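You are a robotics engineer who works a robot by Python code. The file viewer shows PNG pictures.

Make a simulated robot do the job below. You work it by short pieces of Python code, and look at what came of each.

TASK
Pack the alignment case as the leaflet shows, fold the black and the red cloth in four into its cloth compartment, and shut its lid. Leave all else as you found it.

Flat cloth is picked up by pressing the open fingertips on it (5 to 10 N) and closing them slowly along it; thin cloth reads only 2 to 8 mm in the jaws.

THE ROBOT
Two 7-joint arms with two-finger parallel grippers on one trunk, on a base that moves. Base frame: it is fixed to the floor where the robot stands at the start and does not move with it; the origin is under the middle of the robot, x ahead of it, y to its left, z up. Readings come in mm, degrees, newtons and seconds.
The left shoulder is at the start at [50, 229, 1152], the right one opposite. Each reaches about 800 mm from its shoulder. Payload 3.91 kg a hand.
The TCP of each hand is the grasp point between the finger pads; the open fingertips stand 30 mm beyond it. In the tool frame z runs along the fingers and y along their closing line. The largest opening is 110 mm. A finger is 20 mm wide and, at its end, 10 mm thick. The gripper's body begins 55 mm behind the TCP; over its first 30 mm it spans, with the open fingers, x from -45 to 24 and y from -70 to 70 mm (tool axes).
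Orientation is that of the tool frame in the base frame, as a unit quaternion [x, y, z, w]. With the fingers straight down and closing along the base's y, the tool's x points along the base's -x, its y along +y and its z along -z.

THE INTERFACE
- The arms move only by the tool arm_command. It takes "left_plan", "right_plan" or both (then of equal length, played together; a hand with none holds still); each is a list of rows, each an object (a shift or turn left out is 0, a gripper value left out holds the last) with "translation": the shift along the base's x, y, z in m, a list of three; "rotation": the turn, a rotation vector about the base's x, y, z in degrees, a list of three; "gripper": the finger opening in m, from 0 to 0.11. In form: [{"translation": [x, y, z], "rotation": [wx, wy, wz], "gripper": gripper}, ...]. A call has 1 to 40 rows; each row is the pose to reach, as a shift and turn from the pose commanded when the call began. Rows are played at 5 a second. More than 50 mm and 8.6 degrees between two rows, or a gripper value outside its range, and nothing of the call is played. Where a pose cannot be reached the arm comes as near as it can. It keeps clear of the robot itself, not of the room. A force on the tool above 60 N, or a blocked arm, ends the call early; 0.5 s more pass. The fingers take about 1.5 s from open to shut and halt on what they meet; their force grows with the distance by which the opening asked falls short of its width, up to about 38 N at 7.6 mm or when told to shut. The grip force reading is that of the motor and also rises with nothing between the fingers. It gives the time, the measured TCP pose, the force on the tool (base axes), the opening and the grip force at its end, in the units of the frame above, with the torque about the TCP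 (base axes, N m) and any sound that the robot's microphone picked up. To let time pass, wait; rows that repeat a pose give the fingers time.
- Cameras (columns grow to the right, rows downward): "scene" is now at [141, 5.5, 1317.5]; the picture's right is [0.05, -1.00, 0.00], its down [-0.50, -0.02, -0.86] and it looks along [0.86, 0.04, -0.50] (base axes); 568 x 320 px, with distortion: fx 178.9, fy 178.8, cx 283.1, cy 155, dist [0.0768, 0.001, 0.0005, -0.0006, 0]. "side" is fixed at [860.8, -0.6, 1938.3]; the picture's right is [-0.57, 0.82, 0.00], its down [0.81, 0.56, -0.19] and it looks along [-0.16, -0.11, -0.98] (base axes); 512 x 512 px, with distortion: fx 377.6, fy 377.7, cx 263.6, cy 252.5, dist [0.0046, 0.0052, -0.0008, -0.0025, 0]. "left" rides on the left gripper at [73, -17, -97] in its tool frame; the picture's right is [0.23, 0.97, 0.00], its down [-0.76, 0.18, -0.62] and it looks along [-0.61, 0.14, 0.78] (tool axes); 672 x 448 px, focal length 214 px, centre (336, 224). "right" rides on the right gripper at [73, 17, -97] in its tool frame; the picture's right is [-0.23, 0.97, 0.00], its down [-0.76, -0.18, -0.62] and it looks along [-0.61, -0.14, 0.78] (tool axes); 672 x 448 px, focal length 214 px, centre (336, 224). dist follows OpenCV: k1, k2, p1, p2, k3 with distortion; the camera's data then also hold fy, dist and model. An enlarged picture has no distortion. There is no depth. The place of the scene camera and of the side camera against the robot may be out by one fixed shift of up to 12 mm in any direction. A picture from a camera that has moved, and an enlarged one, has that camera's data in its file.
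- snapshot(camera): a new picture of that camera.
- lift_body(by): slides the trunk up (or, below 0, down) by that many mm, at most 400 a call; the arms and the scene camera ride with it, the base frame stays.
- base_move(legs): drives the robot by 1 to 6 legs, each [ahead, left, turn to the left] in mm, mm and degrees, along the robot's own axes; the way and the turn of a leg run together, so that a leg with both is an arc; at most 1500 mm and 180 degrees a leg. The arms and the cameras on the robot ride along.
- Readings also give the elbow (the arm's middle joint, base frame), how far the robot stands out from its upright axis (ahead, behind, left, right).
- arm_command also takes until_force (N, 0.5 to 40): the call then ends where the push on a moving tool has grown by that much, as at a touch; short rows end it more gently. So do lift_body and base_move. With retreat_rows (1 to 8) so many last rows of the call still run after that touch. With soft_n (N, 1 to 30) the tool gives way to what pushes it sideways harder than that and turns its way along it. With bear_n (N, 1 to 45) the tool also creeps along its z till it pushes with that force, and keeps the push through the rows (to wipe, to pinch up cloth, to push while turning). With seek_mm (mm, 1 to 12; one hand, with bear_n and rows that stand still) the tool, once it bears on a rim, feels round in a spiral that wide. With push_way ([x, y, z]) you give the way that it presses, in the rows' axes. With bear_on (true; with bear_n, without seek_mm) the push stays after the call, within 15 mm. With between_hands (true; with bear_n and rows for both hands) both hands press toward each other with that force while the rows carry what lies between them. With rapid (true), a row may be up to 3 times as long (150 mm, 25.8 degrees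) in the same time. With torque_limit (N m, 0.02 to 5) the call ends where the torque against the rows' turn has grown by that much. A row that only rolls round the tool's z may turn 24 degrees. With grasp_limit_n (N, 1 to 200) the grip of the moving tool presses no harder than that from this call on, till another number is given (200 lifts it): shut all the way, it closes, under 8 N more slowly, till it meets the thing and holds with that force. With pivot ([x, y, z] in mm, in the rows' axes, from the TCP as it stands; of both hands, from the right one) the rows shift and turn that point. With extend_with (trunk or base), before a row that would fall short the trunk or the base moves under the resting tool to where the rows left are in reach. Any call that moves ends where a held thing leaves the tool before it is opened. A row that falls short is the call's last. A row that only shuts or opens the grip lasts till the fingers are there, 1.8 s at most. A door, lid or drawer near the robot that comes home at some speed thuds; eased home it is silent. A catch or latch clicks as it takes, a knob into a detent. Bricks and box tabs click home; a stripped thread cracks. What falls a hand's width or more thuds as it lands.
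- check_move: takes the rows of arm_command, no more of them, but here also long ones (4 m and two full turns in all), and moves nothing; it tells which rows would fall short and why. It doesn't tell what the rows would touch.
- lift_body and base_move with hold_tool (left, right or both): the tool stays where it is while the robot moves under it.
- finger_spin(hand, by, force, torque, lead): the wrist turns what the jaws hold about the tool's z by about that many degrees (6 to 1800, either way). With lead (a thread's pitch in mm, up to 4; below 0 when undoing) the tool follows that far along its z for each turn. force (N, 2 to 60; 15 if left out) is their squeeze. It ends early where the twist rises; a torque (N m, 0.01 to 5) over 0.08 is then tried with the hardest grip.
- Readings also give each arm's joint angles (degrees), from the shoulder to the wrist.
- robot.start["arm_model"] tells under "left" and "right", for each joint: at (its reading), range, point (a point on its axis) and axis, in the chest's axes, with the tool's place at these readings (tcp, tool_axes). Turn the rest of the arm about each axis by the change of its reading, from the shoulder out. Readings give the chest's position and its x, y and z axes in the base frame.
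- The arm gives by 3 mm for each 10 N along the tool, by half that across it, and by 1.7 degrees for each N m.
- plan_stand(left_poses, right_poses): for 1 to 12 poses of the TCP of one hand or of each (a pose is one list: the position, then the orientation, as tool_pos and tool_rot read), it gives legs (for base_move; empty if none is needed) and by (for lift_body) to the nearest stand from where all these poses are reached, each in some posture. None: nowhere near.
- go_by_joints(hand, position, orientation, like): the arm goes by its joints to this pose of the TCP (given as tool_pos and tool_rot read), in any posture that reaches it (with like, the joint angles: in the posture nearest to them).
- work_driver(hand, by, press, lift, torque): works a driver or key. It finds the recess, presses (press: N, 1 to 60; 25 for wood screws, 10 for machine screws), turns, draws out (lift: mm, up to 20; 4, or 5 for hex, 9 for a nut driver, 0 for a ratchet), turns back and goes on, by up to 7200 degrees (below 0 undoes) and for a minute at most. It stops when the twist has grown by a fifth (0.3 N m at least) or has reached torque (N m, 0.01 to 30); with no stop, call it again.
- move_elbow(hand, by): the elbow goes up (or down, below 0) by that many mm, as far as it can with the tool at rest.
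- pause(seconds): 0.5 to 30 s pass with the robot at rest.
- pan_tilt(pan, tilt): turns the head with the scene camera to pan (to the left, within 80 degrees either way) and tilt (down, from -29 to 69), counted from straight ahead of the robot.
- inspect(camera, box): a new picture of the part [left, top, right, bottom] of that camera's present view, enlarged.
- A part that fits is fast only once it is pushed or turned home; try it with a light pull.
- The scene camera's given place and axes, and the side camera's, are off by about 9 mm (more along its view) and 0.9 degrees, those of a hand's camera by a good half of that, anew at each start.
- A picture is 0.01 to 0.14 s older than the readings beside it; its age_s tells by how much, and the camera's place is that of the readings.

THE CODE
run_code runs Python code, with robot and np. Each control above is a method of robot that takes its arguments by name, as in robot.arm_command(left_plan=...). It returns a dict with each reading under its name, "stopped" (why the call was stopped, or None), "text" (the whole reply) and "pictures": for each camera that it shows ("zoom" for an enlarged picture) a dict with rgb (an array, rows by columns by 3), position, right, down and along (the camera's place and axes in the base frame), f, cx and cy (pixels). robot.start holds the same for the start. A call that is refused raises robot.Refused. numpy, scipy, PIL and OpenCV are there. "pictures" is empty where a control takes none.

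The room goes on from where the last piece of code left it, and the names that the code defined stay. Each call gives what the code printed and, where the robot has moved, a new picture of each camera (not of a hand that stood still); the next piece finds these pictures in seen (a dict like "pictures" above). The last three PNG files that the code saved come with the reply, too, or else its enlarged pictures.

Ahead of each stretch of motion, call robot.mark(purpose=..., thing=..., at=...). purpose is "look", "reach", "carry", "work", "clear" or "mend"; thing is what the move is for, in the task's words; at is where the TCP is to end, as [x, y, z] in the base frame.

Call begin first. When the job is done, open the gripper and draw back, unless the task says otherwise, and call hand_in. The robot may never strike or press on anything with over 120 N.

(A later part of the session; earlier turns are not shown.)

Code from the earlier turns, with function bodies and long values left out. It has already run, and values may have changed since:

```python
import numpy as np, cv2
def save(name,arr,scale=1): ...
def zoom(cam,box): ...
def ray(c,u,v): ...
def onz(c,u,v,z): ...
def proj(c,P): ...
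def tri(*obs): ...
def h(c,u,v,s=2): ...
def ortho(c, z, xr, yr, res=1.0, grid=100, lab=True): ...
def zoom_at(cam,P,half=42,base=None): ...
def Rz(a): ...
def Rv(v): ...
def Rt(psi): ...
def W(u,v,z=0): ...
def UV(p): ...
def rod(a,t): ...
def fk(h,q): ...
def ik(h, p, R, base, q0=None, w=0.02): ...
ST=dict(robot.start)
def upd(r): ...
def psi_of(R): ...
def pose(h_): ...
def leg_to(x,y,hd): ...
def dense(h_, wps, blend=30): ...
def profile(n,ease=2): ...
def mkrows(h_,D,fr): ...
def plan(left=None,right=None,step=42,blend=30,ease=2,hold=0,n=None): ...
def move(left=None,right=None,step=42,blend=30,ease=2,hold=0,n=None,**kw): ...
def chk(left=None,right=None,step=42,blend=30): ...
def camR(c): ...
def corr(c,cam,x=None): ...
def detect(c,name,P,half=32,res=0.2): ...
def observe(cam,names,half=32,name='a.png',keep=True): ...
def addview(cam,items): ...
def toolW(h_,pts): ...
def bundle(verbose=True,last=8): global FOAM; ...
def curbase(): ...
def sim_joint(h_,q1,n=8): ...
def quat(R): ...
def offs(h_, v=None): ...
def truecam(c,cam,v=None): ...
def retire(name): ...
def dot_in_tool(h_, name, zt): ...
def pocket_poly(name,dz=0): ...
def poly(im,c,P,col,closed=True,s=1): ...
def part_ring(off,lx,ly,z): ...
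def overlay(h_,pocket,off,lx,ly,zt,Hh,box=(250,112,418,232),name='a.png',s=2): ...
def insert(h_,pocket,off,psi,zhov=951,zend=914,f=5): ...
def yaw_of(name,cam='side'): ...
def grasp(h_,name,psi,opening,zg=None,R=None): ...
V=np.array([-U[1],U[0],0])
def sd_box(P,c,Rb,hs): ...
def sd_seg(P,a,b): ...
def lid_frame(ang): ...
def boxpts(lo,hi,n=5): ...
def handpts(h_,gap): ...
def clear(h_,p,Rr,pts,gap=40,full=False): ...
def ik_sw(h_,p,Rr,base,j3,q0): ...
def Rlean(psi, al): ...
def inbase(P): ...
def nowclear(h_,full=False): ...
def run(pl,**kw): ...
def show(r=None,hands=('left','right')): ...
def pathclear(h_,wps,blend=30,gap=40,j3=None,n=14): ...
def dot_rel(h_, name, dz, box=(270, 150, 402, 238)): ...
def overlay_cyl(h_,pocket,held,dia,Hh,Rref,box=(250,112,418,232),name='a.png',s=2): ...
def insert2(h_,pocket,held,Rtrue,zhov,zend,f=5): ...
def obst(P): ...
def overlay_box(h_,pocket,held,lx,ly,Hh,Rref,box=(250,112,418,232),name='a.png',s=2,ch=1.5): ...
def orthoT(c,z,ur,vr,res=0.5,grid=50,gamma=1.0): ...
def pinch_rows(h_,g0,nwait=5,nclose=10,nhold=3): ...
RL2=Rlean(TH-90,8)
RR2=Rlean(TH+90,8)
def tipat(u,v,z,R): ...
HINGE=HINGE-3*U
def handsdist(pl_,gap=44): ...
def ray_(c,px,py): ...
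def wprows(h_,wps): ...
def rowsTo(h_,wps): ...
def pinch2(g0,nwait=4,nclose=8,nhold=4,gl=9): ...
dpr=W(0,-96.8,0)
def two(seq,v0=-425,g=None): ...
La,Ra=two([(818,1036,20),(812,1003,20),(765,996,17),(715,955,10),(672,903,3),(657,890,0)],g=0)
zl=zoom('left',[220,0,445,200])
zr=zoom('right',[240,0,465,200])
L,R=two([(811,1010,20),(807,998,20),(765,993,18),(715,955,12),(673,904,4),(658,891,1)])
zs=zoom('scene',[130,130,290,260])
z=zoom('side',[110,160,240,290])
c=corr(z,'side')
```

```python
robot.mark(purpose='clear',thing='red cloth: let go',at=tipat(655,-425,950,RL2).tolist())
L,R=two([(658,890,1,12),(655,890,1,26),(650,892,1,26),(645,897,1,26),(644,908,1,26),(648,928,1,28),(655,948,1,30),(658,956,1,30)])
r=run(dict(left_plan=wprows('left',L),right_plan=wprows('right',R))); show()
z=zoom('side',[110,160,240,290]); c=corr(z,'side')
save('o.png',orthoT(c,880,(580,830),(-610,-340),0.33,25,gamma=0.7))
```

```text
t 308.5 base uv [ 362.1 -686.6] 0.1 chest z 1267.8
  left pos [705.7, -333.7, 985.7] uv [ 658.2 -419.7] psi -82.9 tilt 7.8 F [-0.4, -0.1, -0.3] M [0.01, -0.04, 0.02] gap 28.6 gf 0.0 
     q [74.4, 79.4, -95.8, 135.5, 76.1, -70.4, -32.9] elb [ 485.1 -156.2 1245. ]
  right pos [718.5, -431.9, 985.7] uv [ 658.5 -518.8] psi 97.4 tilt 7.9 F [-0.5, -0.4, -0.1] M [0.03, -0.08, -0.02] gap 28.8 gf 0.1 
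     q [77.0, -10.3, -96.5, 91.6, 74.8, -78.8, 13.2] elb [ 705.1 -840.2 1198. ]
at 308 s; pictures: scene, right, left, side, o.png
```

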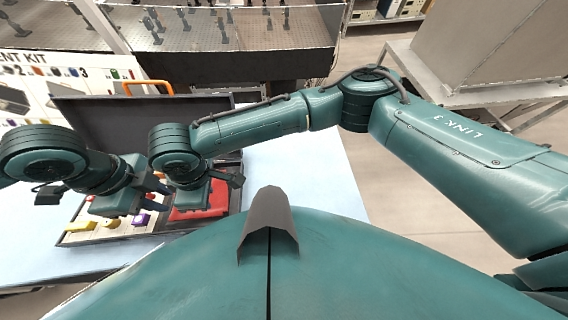

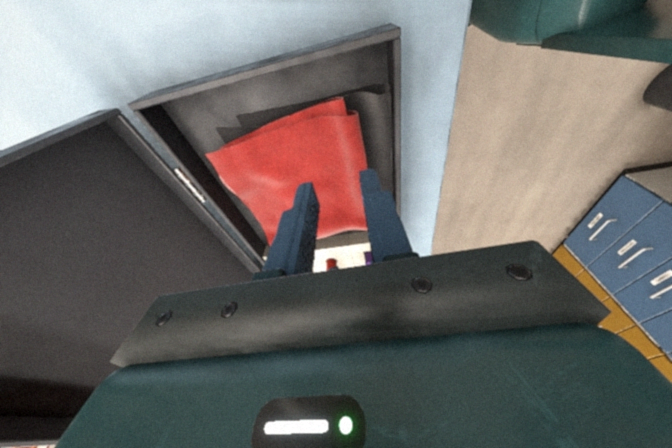

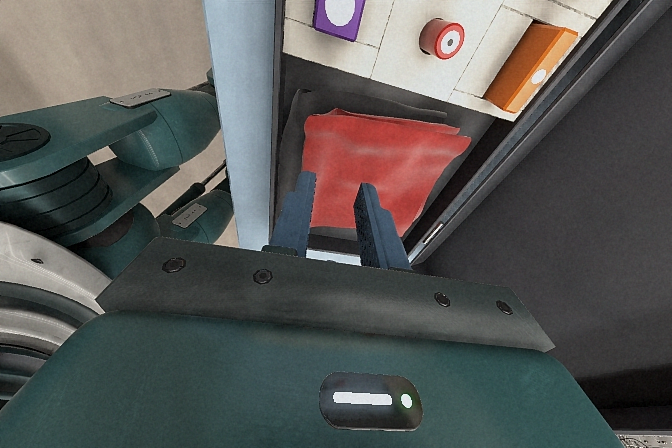

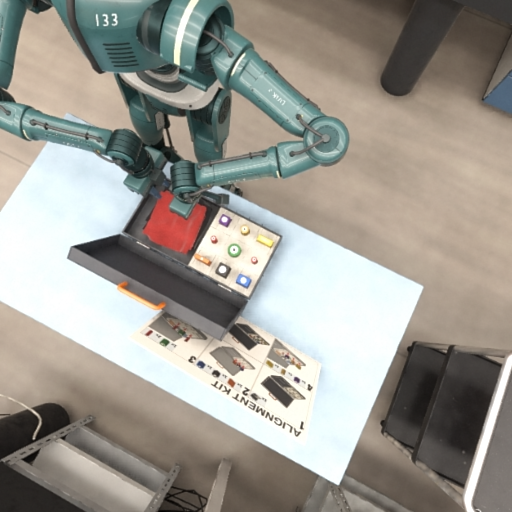

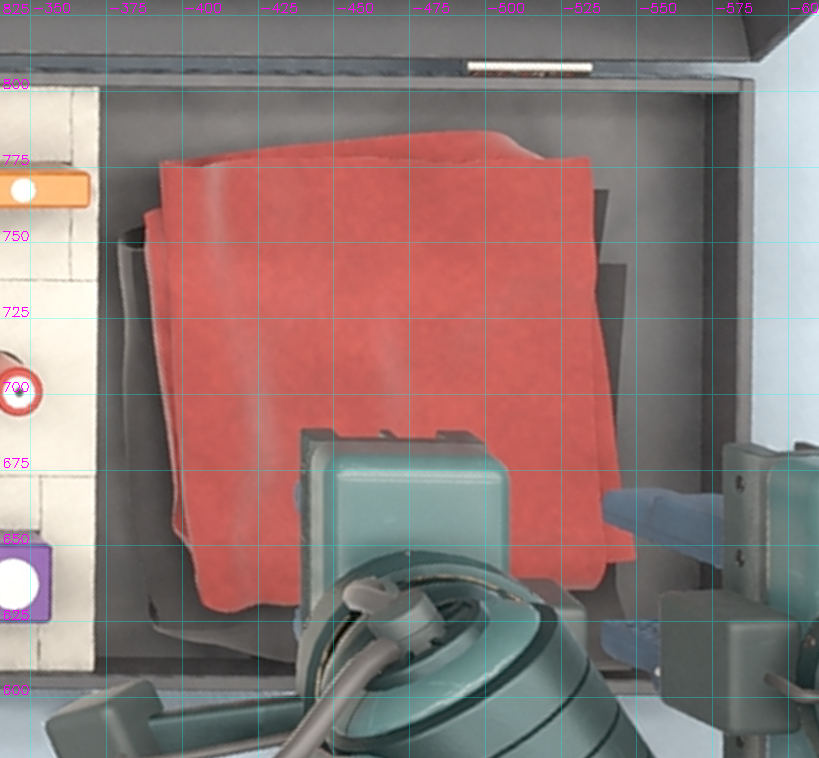

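```python
zl=zoom('left',[270,70,495,270]); zr=zoom('right',[150,70,420,250]); zs=zoom('scene',[100,65,200,121]); zsd=zoom('side',[105,235,185,315])
save('a.png',np.vstack([(255*(zl['rgb']/255.)**0.7),(255*(zr['rgb']/255.)**0.7)])); save('b.png',zs['rgb'],1.5); save('c.png',zsd['rgb'],1.5)
print(UV(HINGE))
```

```text
[ 808.  -379.   892.5]
at 308 s; pictures: a.png, b.png, c.png
```

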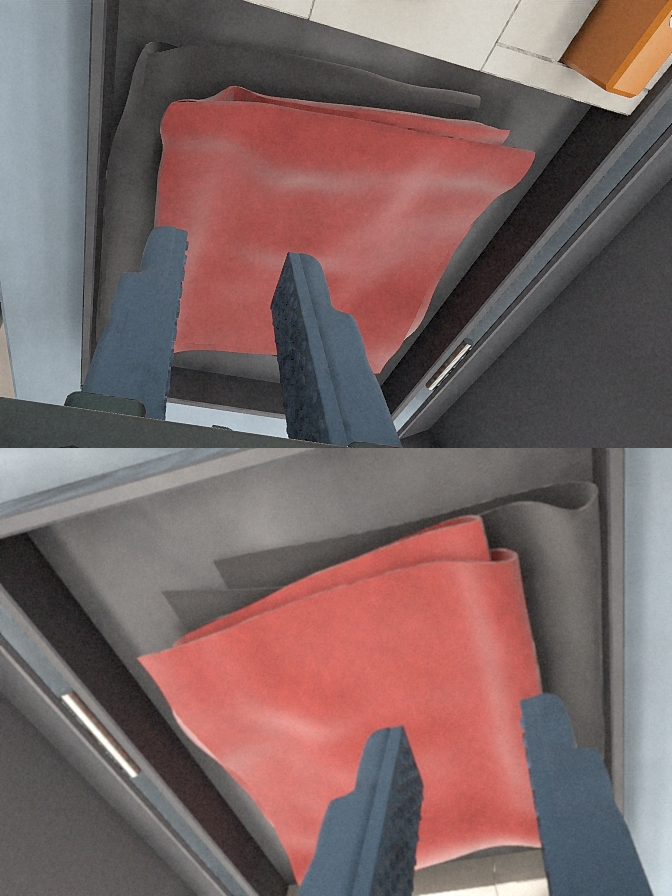

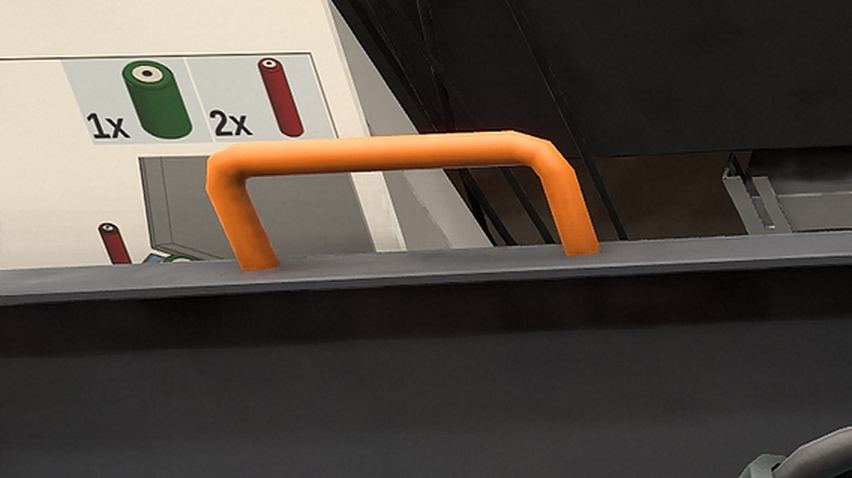

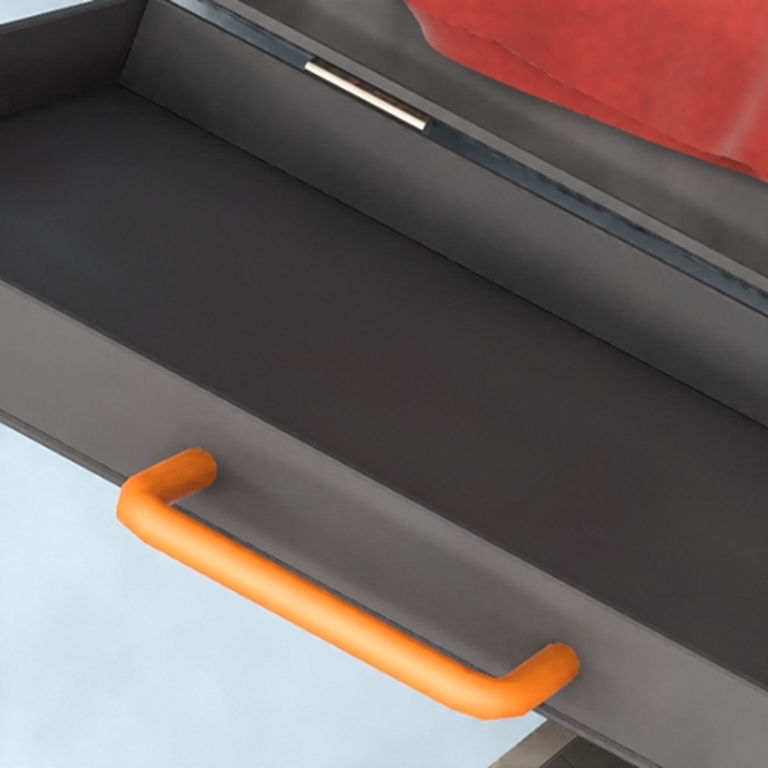

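```python
cl=corr(zl,'left'); cr=corr(zr,'right'); cz=corr(zs,'scene'); cs=corr(zsd,'side')
for nm,obs in [('pin right end',[(cl,431,389),(cr,68,696-448),(cs,308/1.5,60/1.5)]),('pin left end',[(cl,467,346),(cr,134,773-448),(cs,428/1.5,125/1.5)]),
               ('red near-left',[(cl,168,108),(cr,545,846-448)]),('red far-right',[(cl,378,372),(cr,139,657-448)]),
               ('handle right bend',[(cz,540/1.5,152/1.5),(cs,138/1.5,508/1.5)]),('handle left bend',[(cz,228/1.5,163/1.5),(cs,498/1.5,698/1.5)]),
               ('handle right foot',[(cz,582/1.5,252/1.5),(cs,200/1.5,466/1.5)]),('handle left foot',[(cz,261/1.5,268/1.5),(cs,561/1.5,661/1.5)])]:
    P,e=tri(*obs); print(nm,np.round(UV(P),1),e)
print(UV(onz(cs,308/1.5,60/1.5,892)),UV(onz(cs,428/1.5,125/1.5,892)))
```

```text
pin right end [ 805.6 -528.1  894. ] [2.1, 1.7, 2.0]
pin left end [ 806.4 -489.4  893. ] [3.1, 1.5, 2.0]
red near-left [ 637.7 -403.8  898.3] [7.3, 7.3]
red far-right [ 774.5 -530.9  885.6] [2.2, 2.2]
handle right bend [ 925.3 -426.4 1095.8] [0.7, 0.7]
handle left bend [ 926.1 -331.5 1096.1] [0.4, 0.4]
handle right foot [ 912.2 -429.1 1068.2] [0.9, 0.9]
handle left foot [ 913.  -329.1 1068.2] [1.1, 1.1]
[ 807.2 -530.   892. ] [ 808.1 -488.7  892. ]
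at 308 s; pictures: none, as the robot has not moved
```

```python
HU,HZ=807.0,893.0; HB=np.array([925.7,1096.0]); RAD=np.hypot(HB[0]-HU,HB[1]-HZ); A0=np.degrees(np.arctan2(HB[1]-HZ,-(HB[0]-HU))); print(RAD,A0)
def barat(a): return W(HU-RAD*np.cos(np.radians(a)),-379,HZ+RAD*np.sin(np.radians(a)))
def handat(a,beta,depth=18):
    R_=Rv(beta*V)@RL2; return barat(a)-(30-depth)*R_[:,2],R_
pg,Rg=handat(A0,3)
Lr=[(W(715,-402,1080),RL2,28),(W(850,-376,1163),RL2,26),(pg-50*Rg[:,2],Rg,26),(pg-40*Rg[:,2],Rg,26)]
Rr=[(W(670,-620,1010),RR2,45),(W(700,-810,1030),RR2,70)]
pl=plan(Lr,Rr,step=34,blend=30,ease=3); print(len(pl['left_plan']),handsdist(pl,30),robot.check_move(**pl)['text'])
pathclear('left',Lr,gap=26,n=9)
arc=[handat(a,3+(A0-a)/115*9) for a in np.linspace(A0,4,9)]
Lall=[(p,R_,26) for p,R_,g in Lr]+[(p,R_,0) for p,R_ in arc]
Rall=[(p,R_,g) for p,R_,g in Rr]; Rall+= [Rall[-1]]*(len(Lall)-len(Rall))
print(robot.check_move(left_plan=wprows('left',Lall),right_plan=wprows('right',Rall))['text'])
q=np.array(ST['left_joint angles'])
for p,R_ in arc:
    q,e,pts=ik_sw('left',p,R_,curbase(),-90,q); print(np.round(UV(p)),round(e),np.round(q))
print(robot.start['arm_model']['left'])
```

```text
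235.15673496627736 120.31606726546394
14 29.426938506382516 every row is in reach
    [ 658.2 -419.7  985.7] 0 [ 74.  79. -96. 135.  76. -70. -33.] {'finger-table': 96, 'body-lid': 135, 'finger-lid': 137}
    [ 681.  -412.6 1023.6] 0 [ 84.  79. -96. 133.  85. -75. -36.] {'body-lid': 129, 'finger-lid': 133, 'finger-table': 134}
    [ 704.2 -405.4 1061.6] 0 [ 92.  77. -96. 128.  93. -80. -40.] {'body-lid': 124, 'finger-lid': 128, 'body-handle': 142}
    [ 735.1 -398.2 1092.2] 0 [ 97.  74. -96. 121.  98. -84. -43.] {'body-lid': 111, 'finger-lid': 113, 'body-handle': 123}
    [ 773.  -390.8 1115.6] 0 [101.  69. -96. 112. 101. -87. -47.] {'finger-lid': 88, 'body-handle': 103, 'body-lid': 103}
    [ 811.  -383.5 1139. ] 0 [103.  64. -96. 102. 103. -90. -52.] {'finger-lid': 64, 'finger-handle': 82, 'body-handle': 98}
    [ 850.1 -376.8 1158.3] 0 [104.  58. -96.  91. 104. -92. -57.] {'finger-handle': 52, 'finger-lid': 53, 'body-handle': 108}
    [ 893.9 -372.9 1159.8] 0 [103.  50. -96.  76. 105. -94. -63.] {'finger-handle': 27, 'finger-lid': 52, 'finger-leaf': 76}
    [ 928.4 -371.8 1147.4] 0 [100.  42. -96.  62. 105. -95. -69.] {'finger-handle': 18, 'finger-lid': 41, 'finger-leaf': 42}
every row is in reach
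[ 926. -377. 1108.] 0 [ 93.  43. -90.  65. 100. -93. -68.]
[ 872. -377. 1131.] 0 [ 96.  53. -90.  82. 102. -95. -60.]
[ 813. -377. 1140.] 0 [ 98.  61. -90.  97. 104. -96. -53.]
[ 754. -377. 1134.] 0 [ 98.  70. -90. 110. 106. -96. -48.]
[ 699. -377. 1113.] 0 [ 96.  78. -90. 122. 105. -94. -45.]
[ 650. -377. 1078.] 0 [ 89.  86. -90. 131. 101. -90. -44.]
[ 612. -377. 1033.] 0 [ 78.  91. -90. 137.  94. -83. -44.]
[ 586. -377.  979.] 0 [ 64.  91. -90. 138.  84. -74. -44.]
[ 575. -377.  921.] 0 [ 51.  87. -90. 133.  76. -66. -43.]
{'at': [-34.72, 133.95, 36.16, 101.25, 123.32, -77.85, 34.0], 'range': [[-66.0, 170.0], [-23.0, 147.0], [-147.0, 147.0], [2.0, 144.0], [-164.0, 164.0], [-115.0, 115.0], [-172.0, 172.0]], 'point': [[50.0, 164.6, 0.0], [50.0, 229.0, 0.0], [86.8, 296.0, 53.1], [190.7, 444.0, 174.6], [279.8, 404.5, 164.3], [445.3, 293.9, 119.4], [444.9, 294.3, 64.4]], 'axis': [[0.0, -1.0, 0.0], [0.822, 0.0, -0.5696], [-0.3953, -0.7199, -0.5705], [0.1539, 0.5604, -0.8138], [-0.8111, 0.5421, 0.2199], [-0.5561, -0.8311, -0.0025], [0.0066, -0.0074, 1.0]], 'slides': [False, False, False, False, False, False, False], 'tcp': [444.0, 295.3, -70.6], 'tool_axes': [[-1.0, -0.0036, 0.0066], [-0.0036, 1.0, 0.0075], [-0.0066, 0.0074, -1.0]]}
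at 308 s; pictures: scene, side
```

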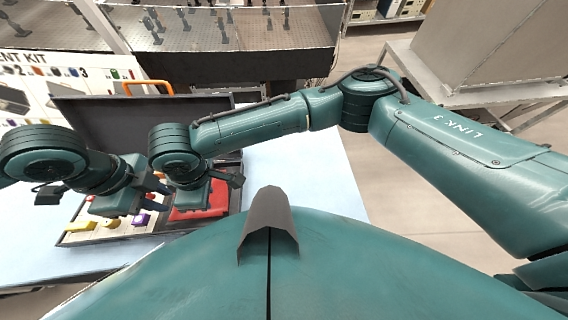

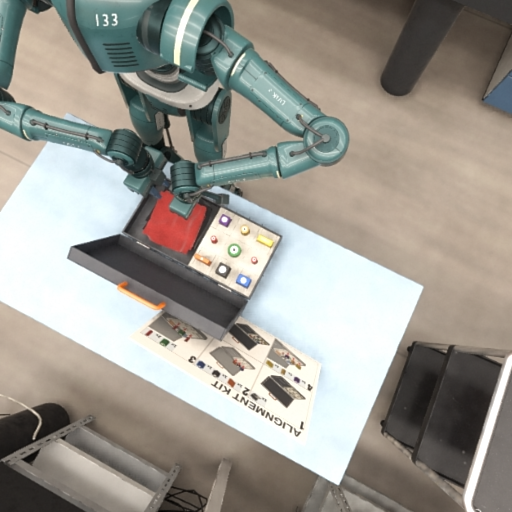

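```python
robot.mark(purpose='reach',thing='lid handle',at=pg.tolist())
r=run(pl); show()
zl=zoom('left',[230,90,455,290]); save('a.png',zl['rgb'])
z=zoom('side',[130,170,295,335]); save('b.png',z['rgb'],1.5)
```

```text
t 311.7 base uv [ 362.1 -686.7] 0.1 chest z 1268.5
  left pos [967.4, -252.4, 1147.7] uv [ 928. -372.] psi -82.5 tilt 8.9 F [-0.6, 0.1, 0.0] M [-0.01, -0.06, 0.02] gap 25.5 gf 0.1 
     q [95.5, 42.6, -86.7, 62.4, 99.3, -98.2, -68.8] elb [ 652.1 -262.  1293.1]
  right pos [795.1, -714.9, 1029.5] uv [ 698.9 -809.2] psi 97.3 tilt 7.8 F [-0.6, -0.1, -0.2] M [0.01, -0.08, -0.01] gap 69.2 gf 0.0 
     q [84.2, 46.9, -94.6, 128.3, 82.4, -77.8, -8.3] elb [  637.2 -1128.1  1243.9]
at 312 s; pictures: scene, right, left, side, a.png, b.png
```

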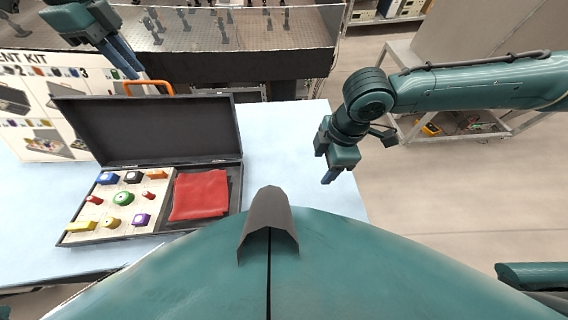

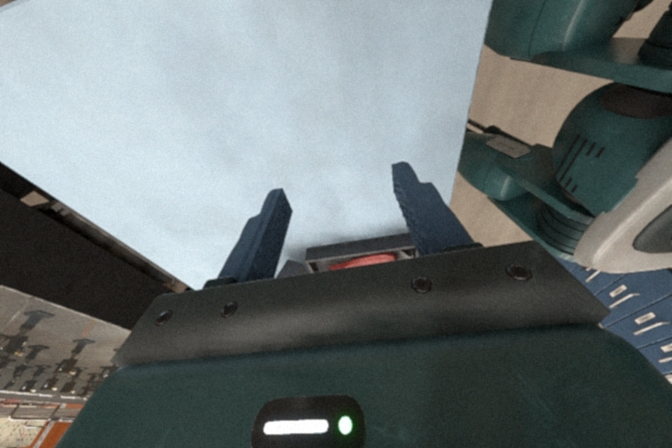

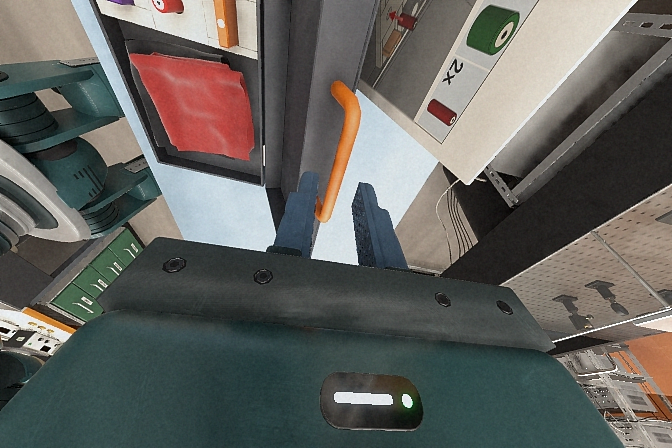

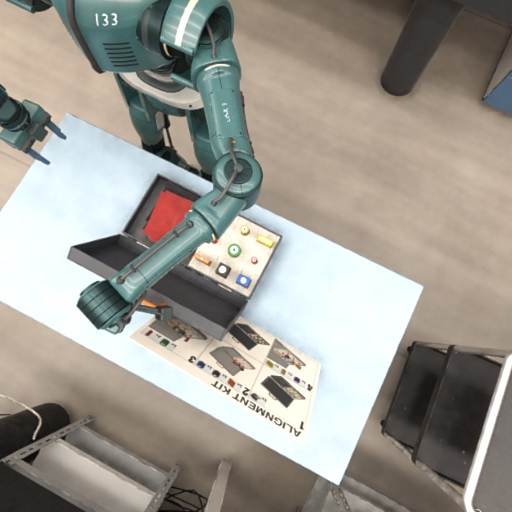

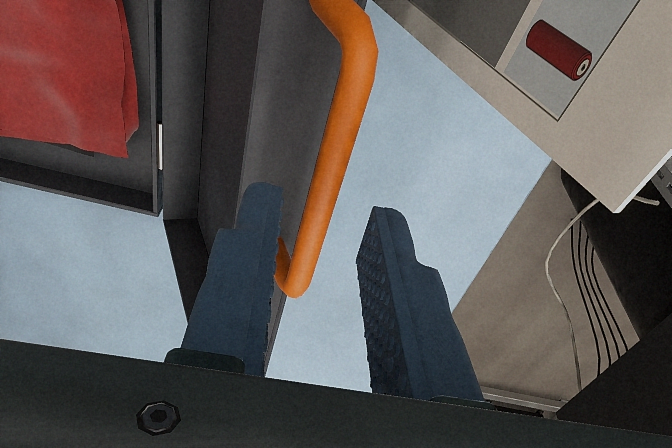

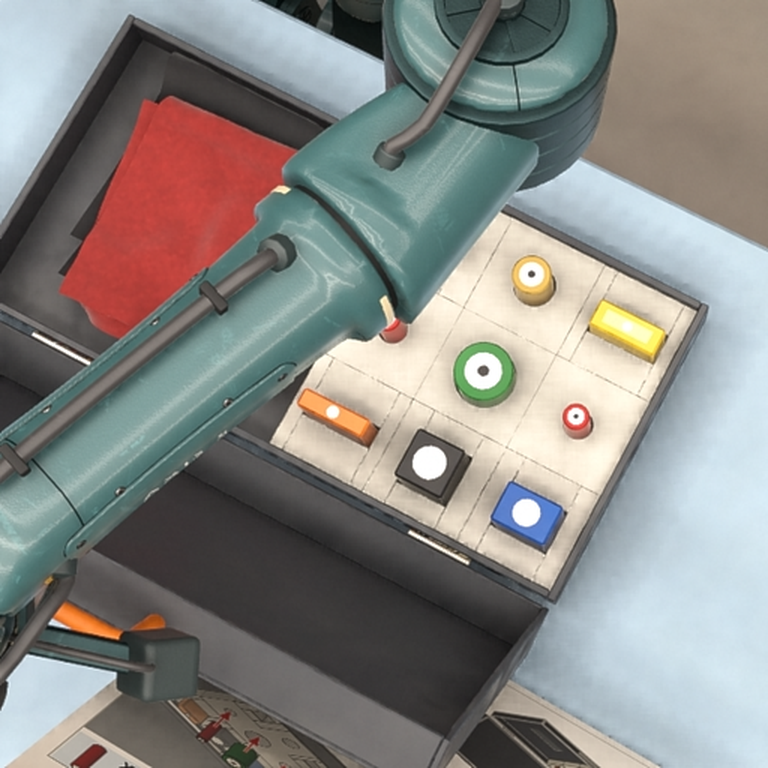

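```python
cl=corr(zl,'left')
for px in [(355,70),(325,180),(299,275)]: print(UV(onz(cl,*px,1096)))
zs=zoom('scene',[45,145,255,263]); save('a.png',zs['rgb'],2)
zs2=zoom('scene',[150,155,250,235]); save('b.png',(255*(zs2['rgb']/255.)**0.7),1.5)
```

```text
[ 925.1 -338.3 1096. ]
[ 925.  -374.4 1096. ]
[ 924.8 -419.3 1096. ]
at 312 s; pictures: a.png, b.png
```

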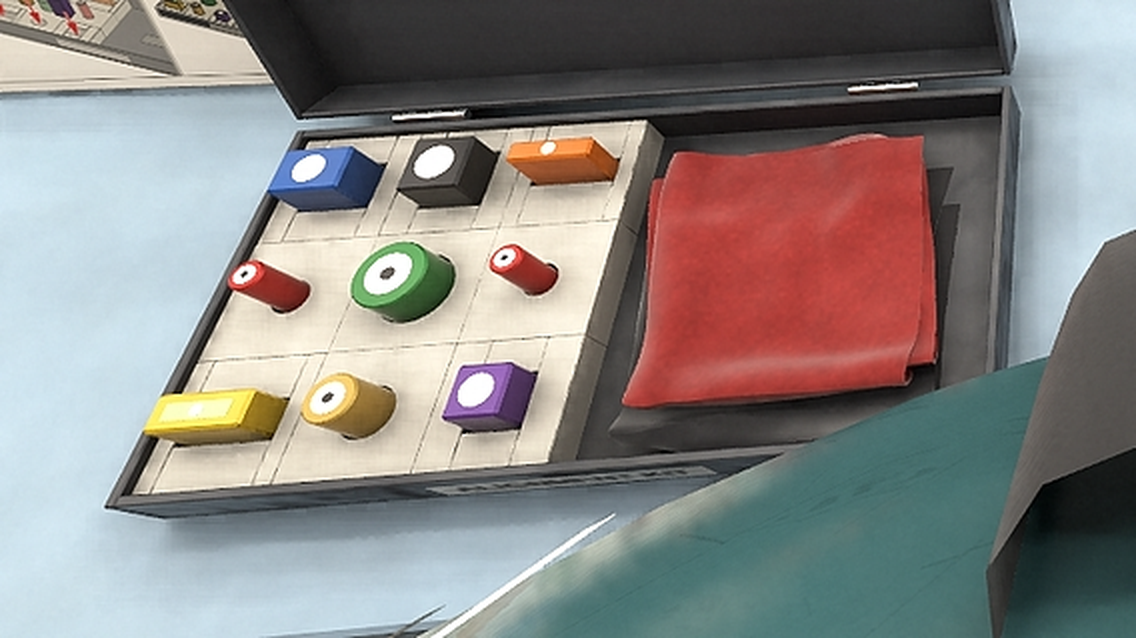

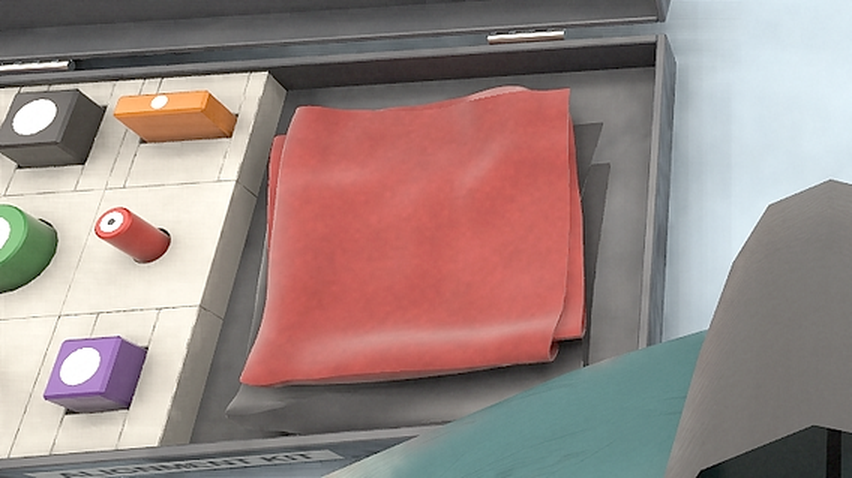

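```python
HB=np.array([925.2,1096.0]); RAD=np.hypot(HB[0]-HU,HB[1]-HZ); A0=np.degrees(np.arctan2(HB[1]-HZ,-(HB[0]-HU)))
pg,Rg=handat(A0,3)
r=move([(pg,Rg,26)],None,step=14,until_force=6); show(hands=('left',))
if not r['stopped']:
    r=run(dict(left_plan=[{'translation':[0,0,0],'rotation':[0,0,0],'gripper':0.0}]),grasp_limit_n=16); show(hands=('left',))
```

```text
t 313.7 base uv [ 362.1 -686.7] 0.1 chest z 1268.5
  left pos [966.3, -257.7, 1106.8] uv [ 926.3 -377.1] psi -82.6 tilt 8.5 F [-0.4, 0.0, -0.1] M [0.01, -0.04, 0.02] gap 25.5 gf 0.0 
     q [91.2, 43.3, -86.9, 65.1, 97.5, -94.0, -67.7] elb [ 651.5 -258.9 1274.1]
t 314.8 base uv [ 362.1 -686.6] 0.1 chest z 1268.4
  left pos [966.4, -257.8, 1107.3] uv [ 926.3 -377.2] psi -82.7 tilt 8.3 F [0.2, 0.3, 0.1] M [0.01, -0.05, -0.3] gap 9.8 gf 19.8 
     q [91.2, 43.6, -86.7, 65.6, 97.4, -93.7, -67.6] elb [ 650.7 -257.9 1274. ]
at 315 s; pictures: scene, left, side
```

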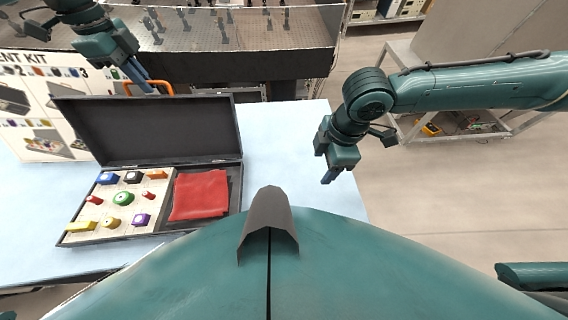

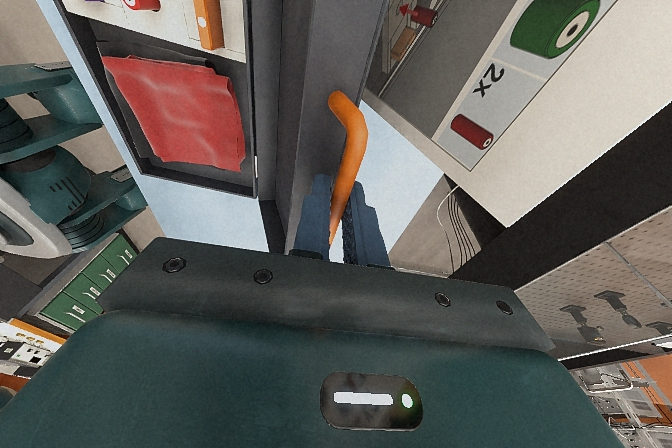

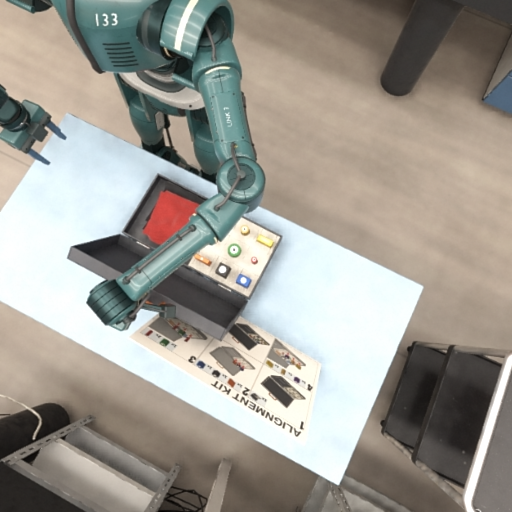

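```python
def beta_at(a): return 3+(A0-a)/115*9
n=24; fr=profile(n,3); A1=20.0
wps=[]
for f in fr:
    a=A0+(A1-A0)*f; p,R_=handat(a,beta_at(a)); wps.append((p,R_,0))
rows=wprows('left',wps)
for r_ in rows: r_.pop('gripper')
print(robot.check_move(left_plan=rows)['text'])
robot.mark(purpose='work',thing='lid: shut it',at=handat(5,12)[0].tolist())
r=run(dict(left_plan=rows)); show(hands=('left',)); print(r['text'][-400:])
```

```text
every row is in reach
t 320.0 base uv [ 362.1 -686.6] 0.1 chest z 1268.0
  left pos [630.2, -299.2, 985.2] uv [ 587.6 -376. ] psi -80.9 tilt 13.5 F [-1.8, 5.9, -0.8] M [0.1, -0.09, -0.05] gap 9.8 gf 18.8 
     q [74.5, 91.6, -99.2, 138.0, 85.3, -75.2, -43.5] elb [ 422.  -147.1 1262.1]
ght_elbow: [773.9, -1039.1, 1243.9]
left joints allow a turn about the tool's z of: [120.0, -210.0]
trunk travel left (down, up): [-488.0, 15.0]
robot x, y, heading: [445.5, -635.7, 7.3]
stands out: [390.0, 300.0, 600.0, 500.0]
chest position: [445.4, -634.8, 1268.0]
chest axes: [[0.9921, 0.1255, 0.0], [-0.1255, 0.9921, -0.0007], [-0.0001, 0.0007, 1.0]]
head pan, tilt: [-4.9, 55.9]
stops so far: 2
at 320 s; pictures: scene, left, side
```

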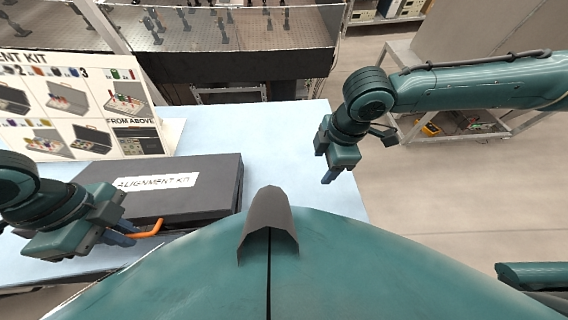

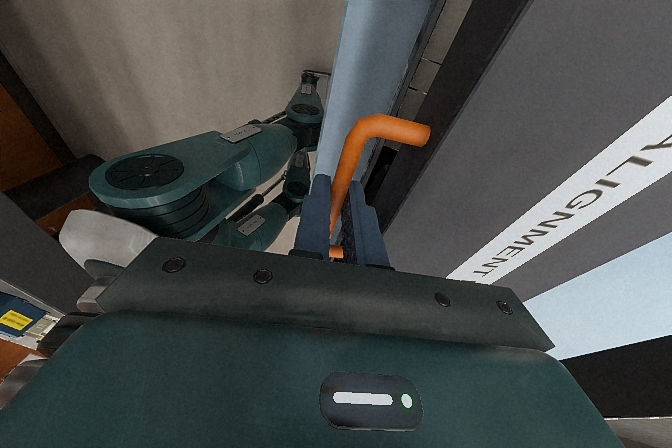

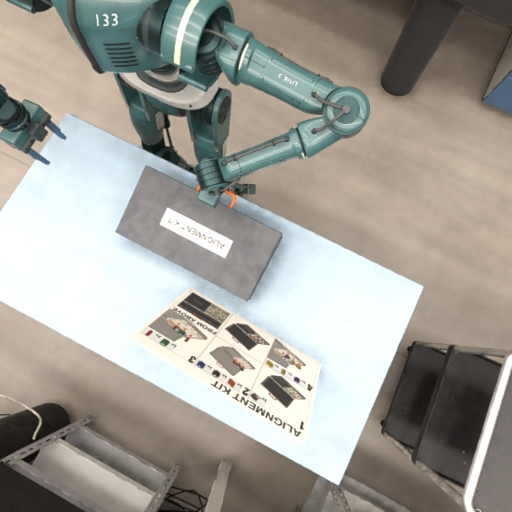

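```python
wps=[]
for a in np.r_[np.linspace(20,2.5,15)[1:]]:
    p,R_=handat(a,beta_at(a)); wps.append((p+W(0,1.5,0),R_,0))
rows=wprows('left',wps)
for r_ in rows: r_.pop('gripper')
r=run(dict(left_plan=rows),until_force=7); show(hands=('left',)); print(r['text'][:300])
print([l for l in r['text'].split('\n') if 'sound' in l.lower() or 'click' in l.lower() or 'thud' in l.lower()])
zl=zoom('left',[280,0,505,200]); save('a.png',(255*(zl['rgb']/255.)**0.7))
zs=zoom('scene',[130,140,270,250]); save('b.png',(255*(zs['rgb']/255.)**0.8),1.5)
```

```text
STOPPED: stopped in row 13 (left hand): the force on the tool changed by as much as was asked; the commanded pose now l
t 323.1 base uv [ 362.1 -686.7] 0.1 chest z 1268.0
  left pos [617.9, -301.0, 933.7] uv [ 575.2 -376.3] psi -80.9 tilt 14.3 F [-2.3, 2.0, 2.7] M [0.05, -0.04, 0.0] gap 9.8 gf 19.0 
     q [67.2, 88.4, -104.1, 134.4, 77.5, -66.8, -42.9] elb [ 437.1 -148.1 1253. ]
clock: 323.1
left_tool_pos: [617.9, -301.0, 933.7]
left_tool_rot: [0.649, 0.751, -0.123, -0.017]
left_ft_force: [-2.3, 2.0, 2.7]
left_moment: [0.05, -0.04, 0.0]
left_finger_gap: 9.8
left_grasp_force: 19.0
left_joint angles: [67.2, 88.4, -104.1, 134.4, 77.5, -66.8, -42.9]
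left_elbow: [452.2, -92.0, 1
[]
at 323 s; pictures: scene, left, side, a.png, b.png
```

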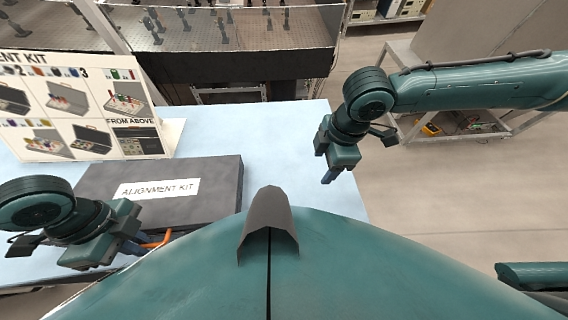

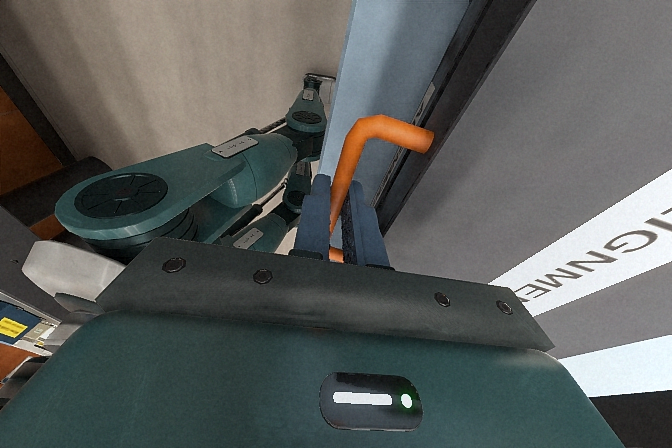

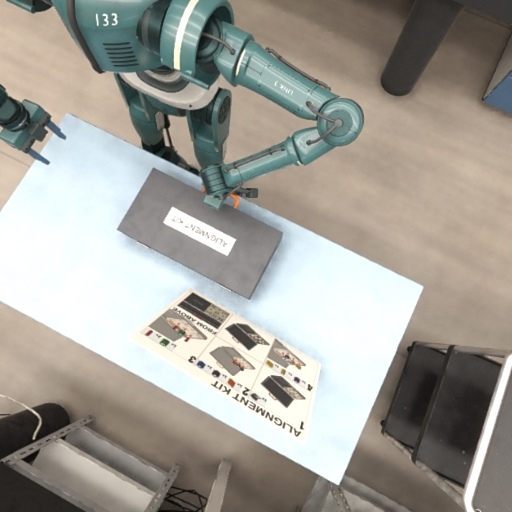

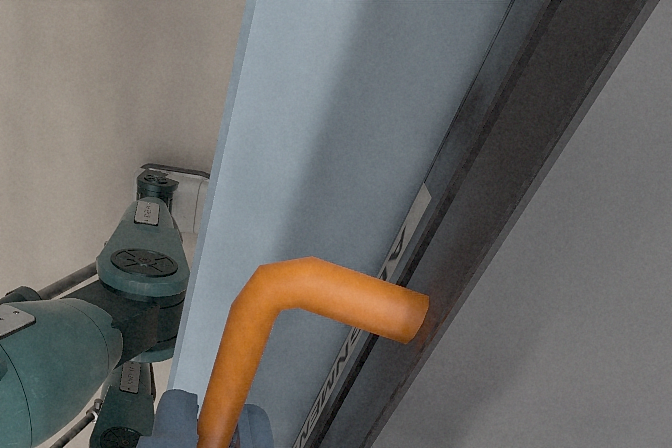

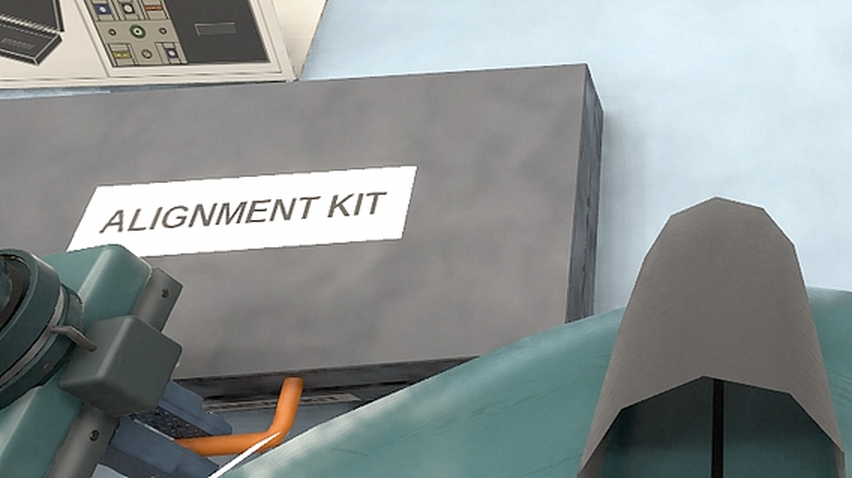

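```python
print(r['stopped'])
cl=corr(zl,'left'); cz=corr(zs,'scene')
zsd=zoom('side',[190,165,300,275]); cs=corr(zsd,'side'); save('a.png',zsd['rgb'],1.5)
zr=zoom('right',[270,215,450,300]); save('b.png',(255*(zr['rgb']/255.)**0.7),1.5)
z3=zoom('scene',[130,205,210,255]); save('c.png',(255*(z3['rgb']/255.)**0.6),1.5)
# handle left foot and bend from the left camera, on the planes v=-329 / -331.5
for px,vv in [((417,318),-329),((275,283),-331.5)]:
    o,d=ray(cl,*px); t=(vv-o@V)/(d@V); print(UV(o+t*d))
```

```text
stopped in row 13 (left hand): the force on the tool changed by as much as was asked; the commanded pose now lies on the row's line, as far along as the tool got
[ 605.3 -329.   911.9]
[ 573.9 -331.5  912.5]
at 323 s; pictures: a.png, b.png, c.png
```

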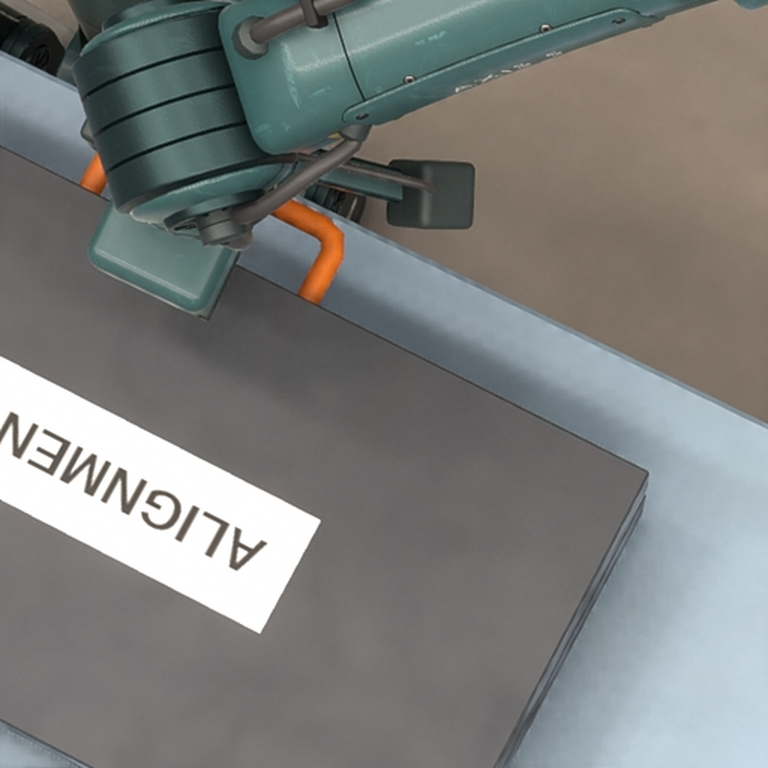

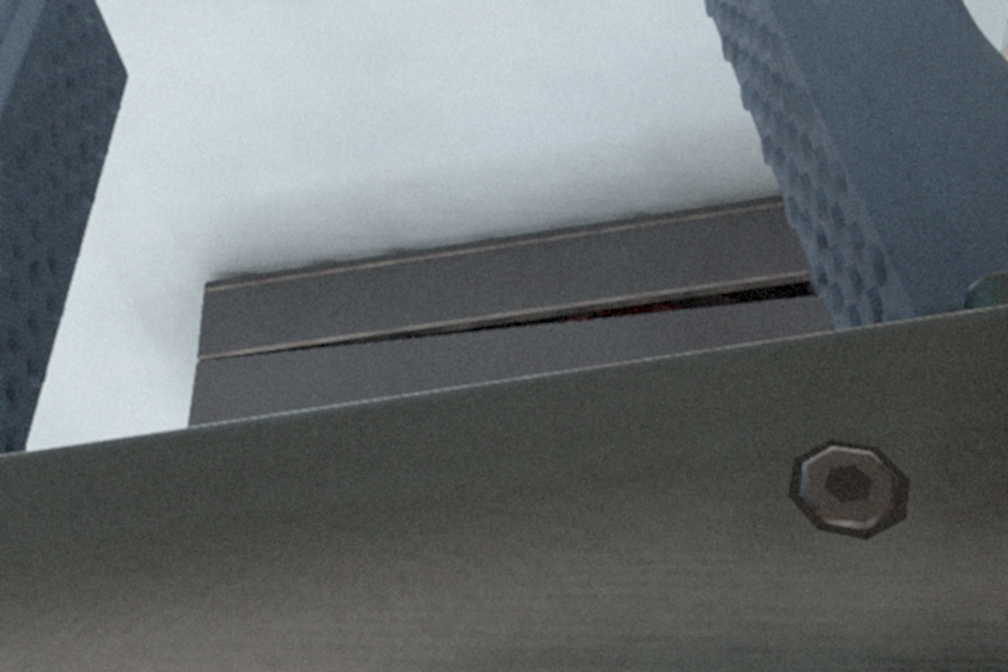

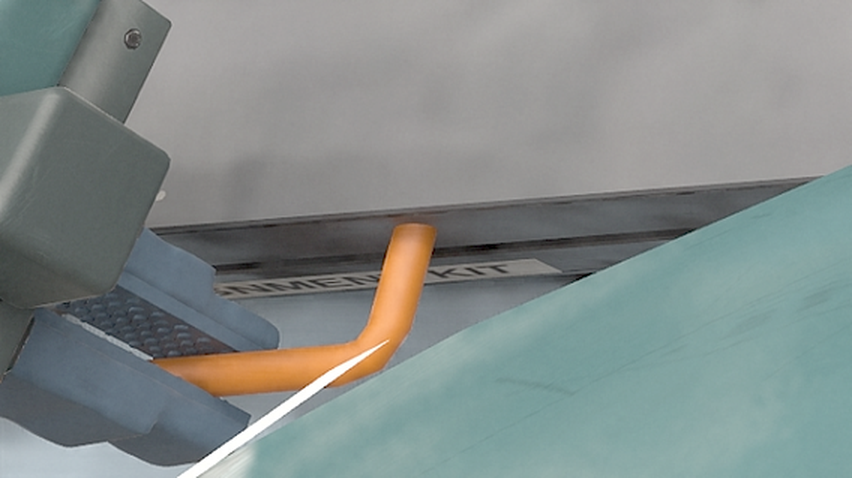

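```python
rows=[{'translation':(W(-0.08*k,0,-2.0*k)/1000).tolist(),'rotation':[0,0,0]} for k in range(1,9)]
r=run(dict(left_plan=rows),until_force=9); show(hands=('left',))
print([l for l in r['text'].split('\n') if 'sound' in l.lower() or 'click' in l.lower() or 'thud' in l.lower()])
zr=zoom('right',[270,215,450,300]); save('b.png',(255*(zr['rgb']/255.)**0.7),1.5)
z3=zoom('scene',[130,205,210,255]); save('c.png',(255*(z3['rgb']/255.)**0.6),1.5)
```

```text
STOPPED: stopped in row 4 (left hand): the force on the tool changed by as much as was asked; the commanded pose now li
t 324.4 base uv [ 362.2 -686.8] 0.1 chest z 1267.9
  left pos [617.4, -301.0, 930.0] uv [ 574.7 -376.2] psi -80.9 tilt 14.3 F [-4.2, 2.9, -2.2] M [0.17, 0.01, -0.06] gap 9.8 gf 18.9 
     q [66.7, 87.9, -104.2, 134.0, 77.0, -66.3, -42.7] elb [ 438.9 -148.2 1251.1]
[]
at 324 s; pictures: scene, left, side, b.png, c.png
```

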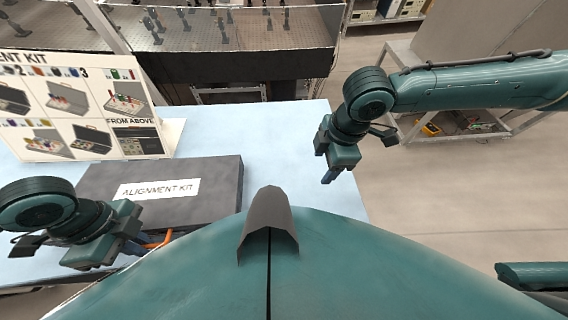

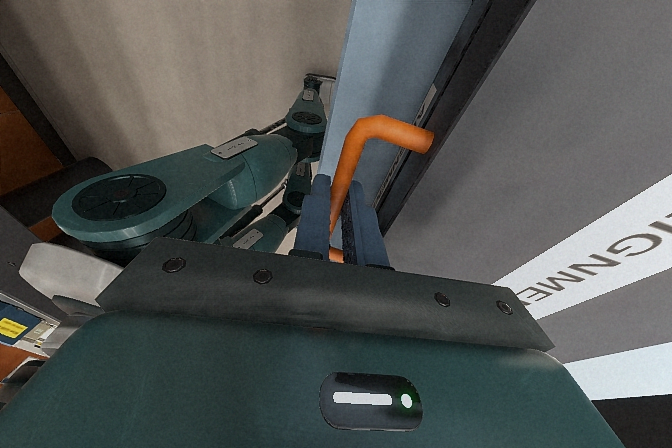

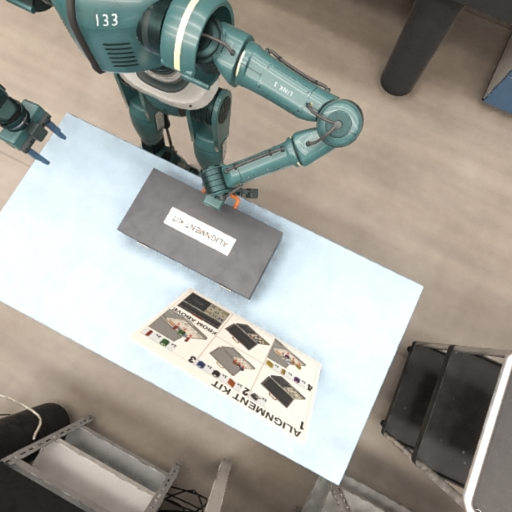

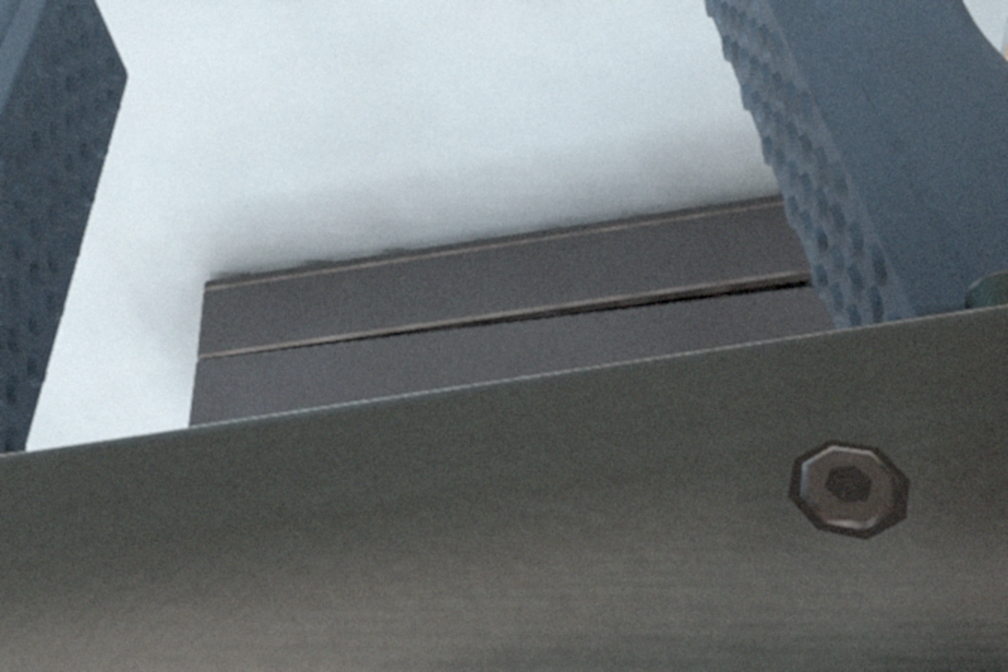

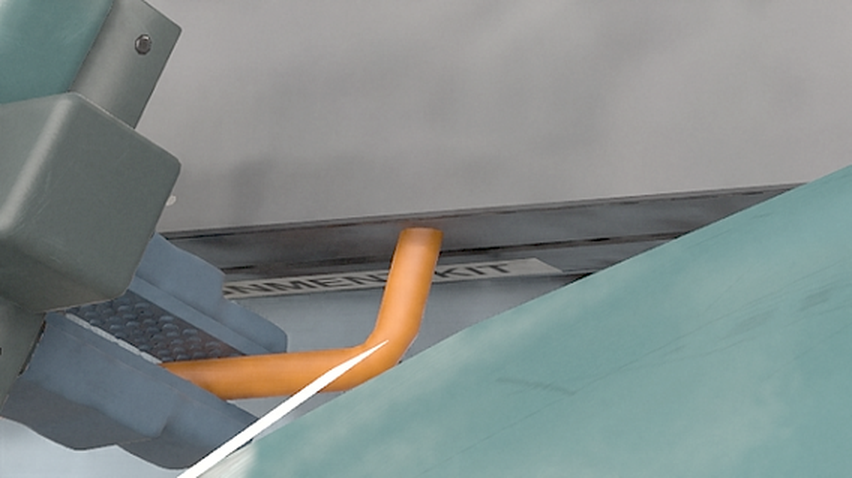

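```python
rows=[{'translation':[0,0,0],'rotation':[0,0,0]} for k in range(7)]
try:
    r=run(dict(left_plan=rows),bear_n=10,push_way=[0,0,-1])
except robot.Refused as e:
    print('refused',e); r=run(dict(left_plan=rows),bear_n=10)
show(hands=('left',))
print([l for l in r['text'].split('\n') if 'sound' in l.lower() or 'click' in l.lower() or 'thud' in l.lower() or 'mean' in l.lower()])
zr=zoom('right',[270,215,450,300]); save('b.png',(255*(zr['rgb']/255.)**0.7),1.5)
z3=zoom('scene',[130,205,210,255]); save('c.png',(255*(z3['rgb']/255.)**0.6),1.5)
```

```text
t 326.0 base uv [ 362.1 -686.6] 0.1 chest z 1268.1
  left pos [617.3, -300.9, 927.6] uv [ 574.6 -376.1] psi -80.9 tilt 14.5 F [-7.9, 5.4, 9.4] M [-0.03, 0.04, -0.03] gap 9.8 gf 19.1 
     q [66.3, 87.5, -104.2, 133.5, 76.9, -66.1, -42.8] elb [ 439.7 -148.4 1250.1]
['left_mean force: [-6.57, 5.13, 8.02]', 'right_mean force: [-0.37, -0.14, -0.2]']
at 326 s; pictures: scene, side, b.png, c.png
```

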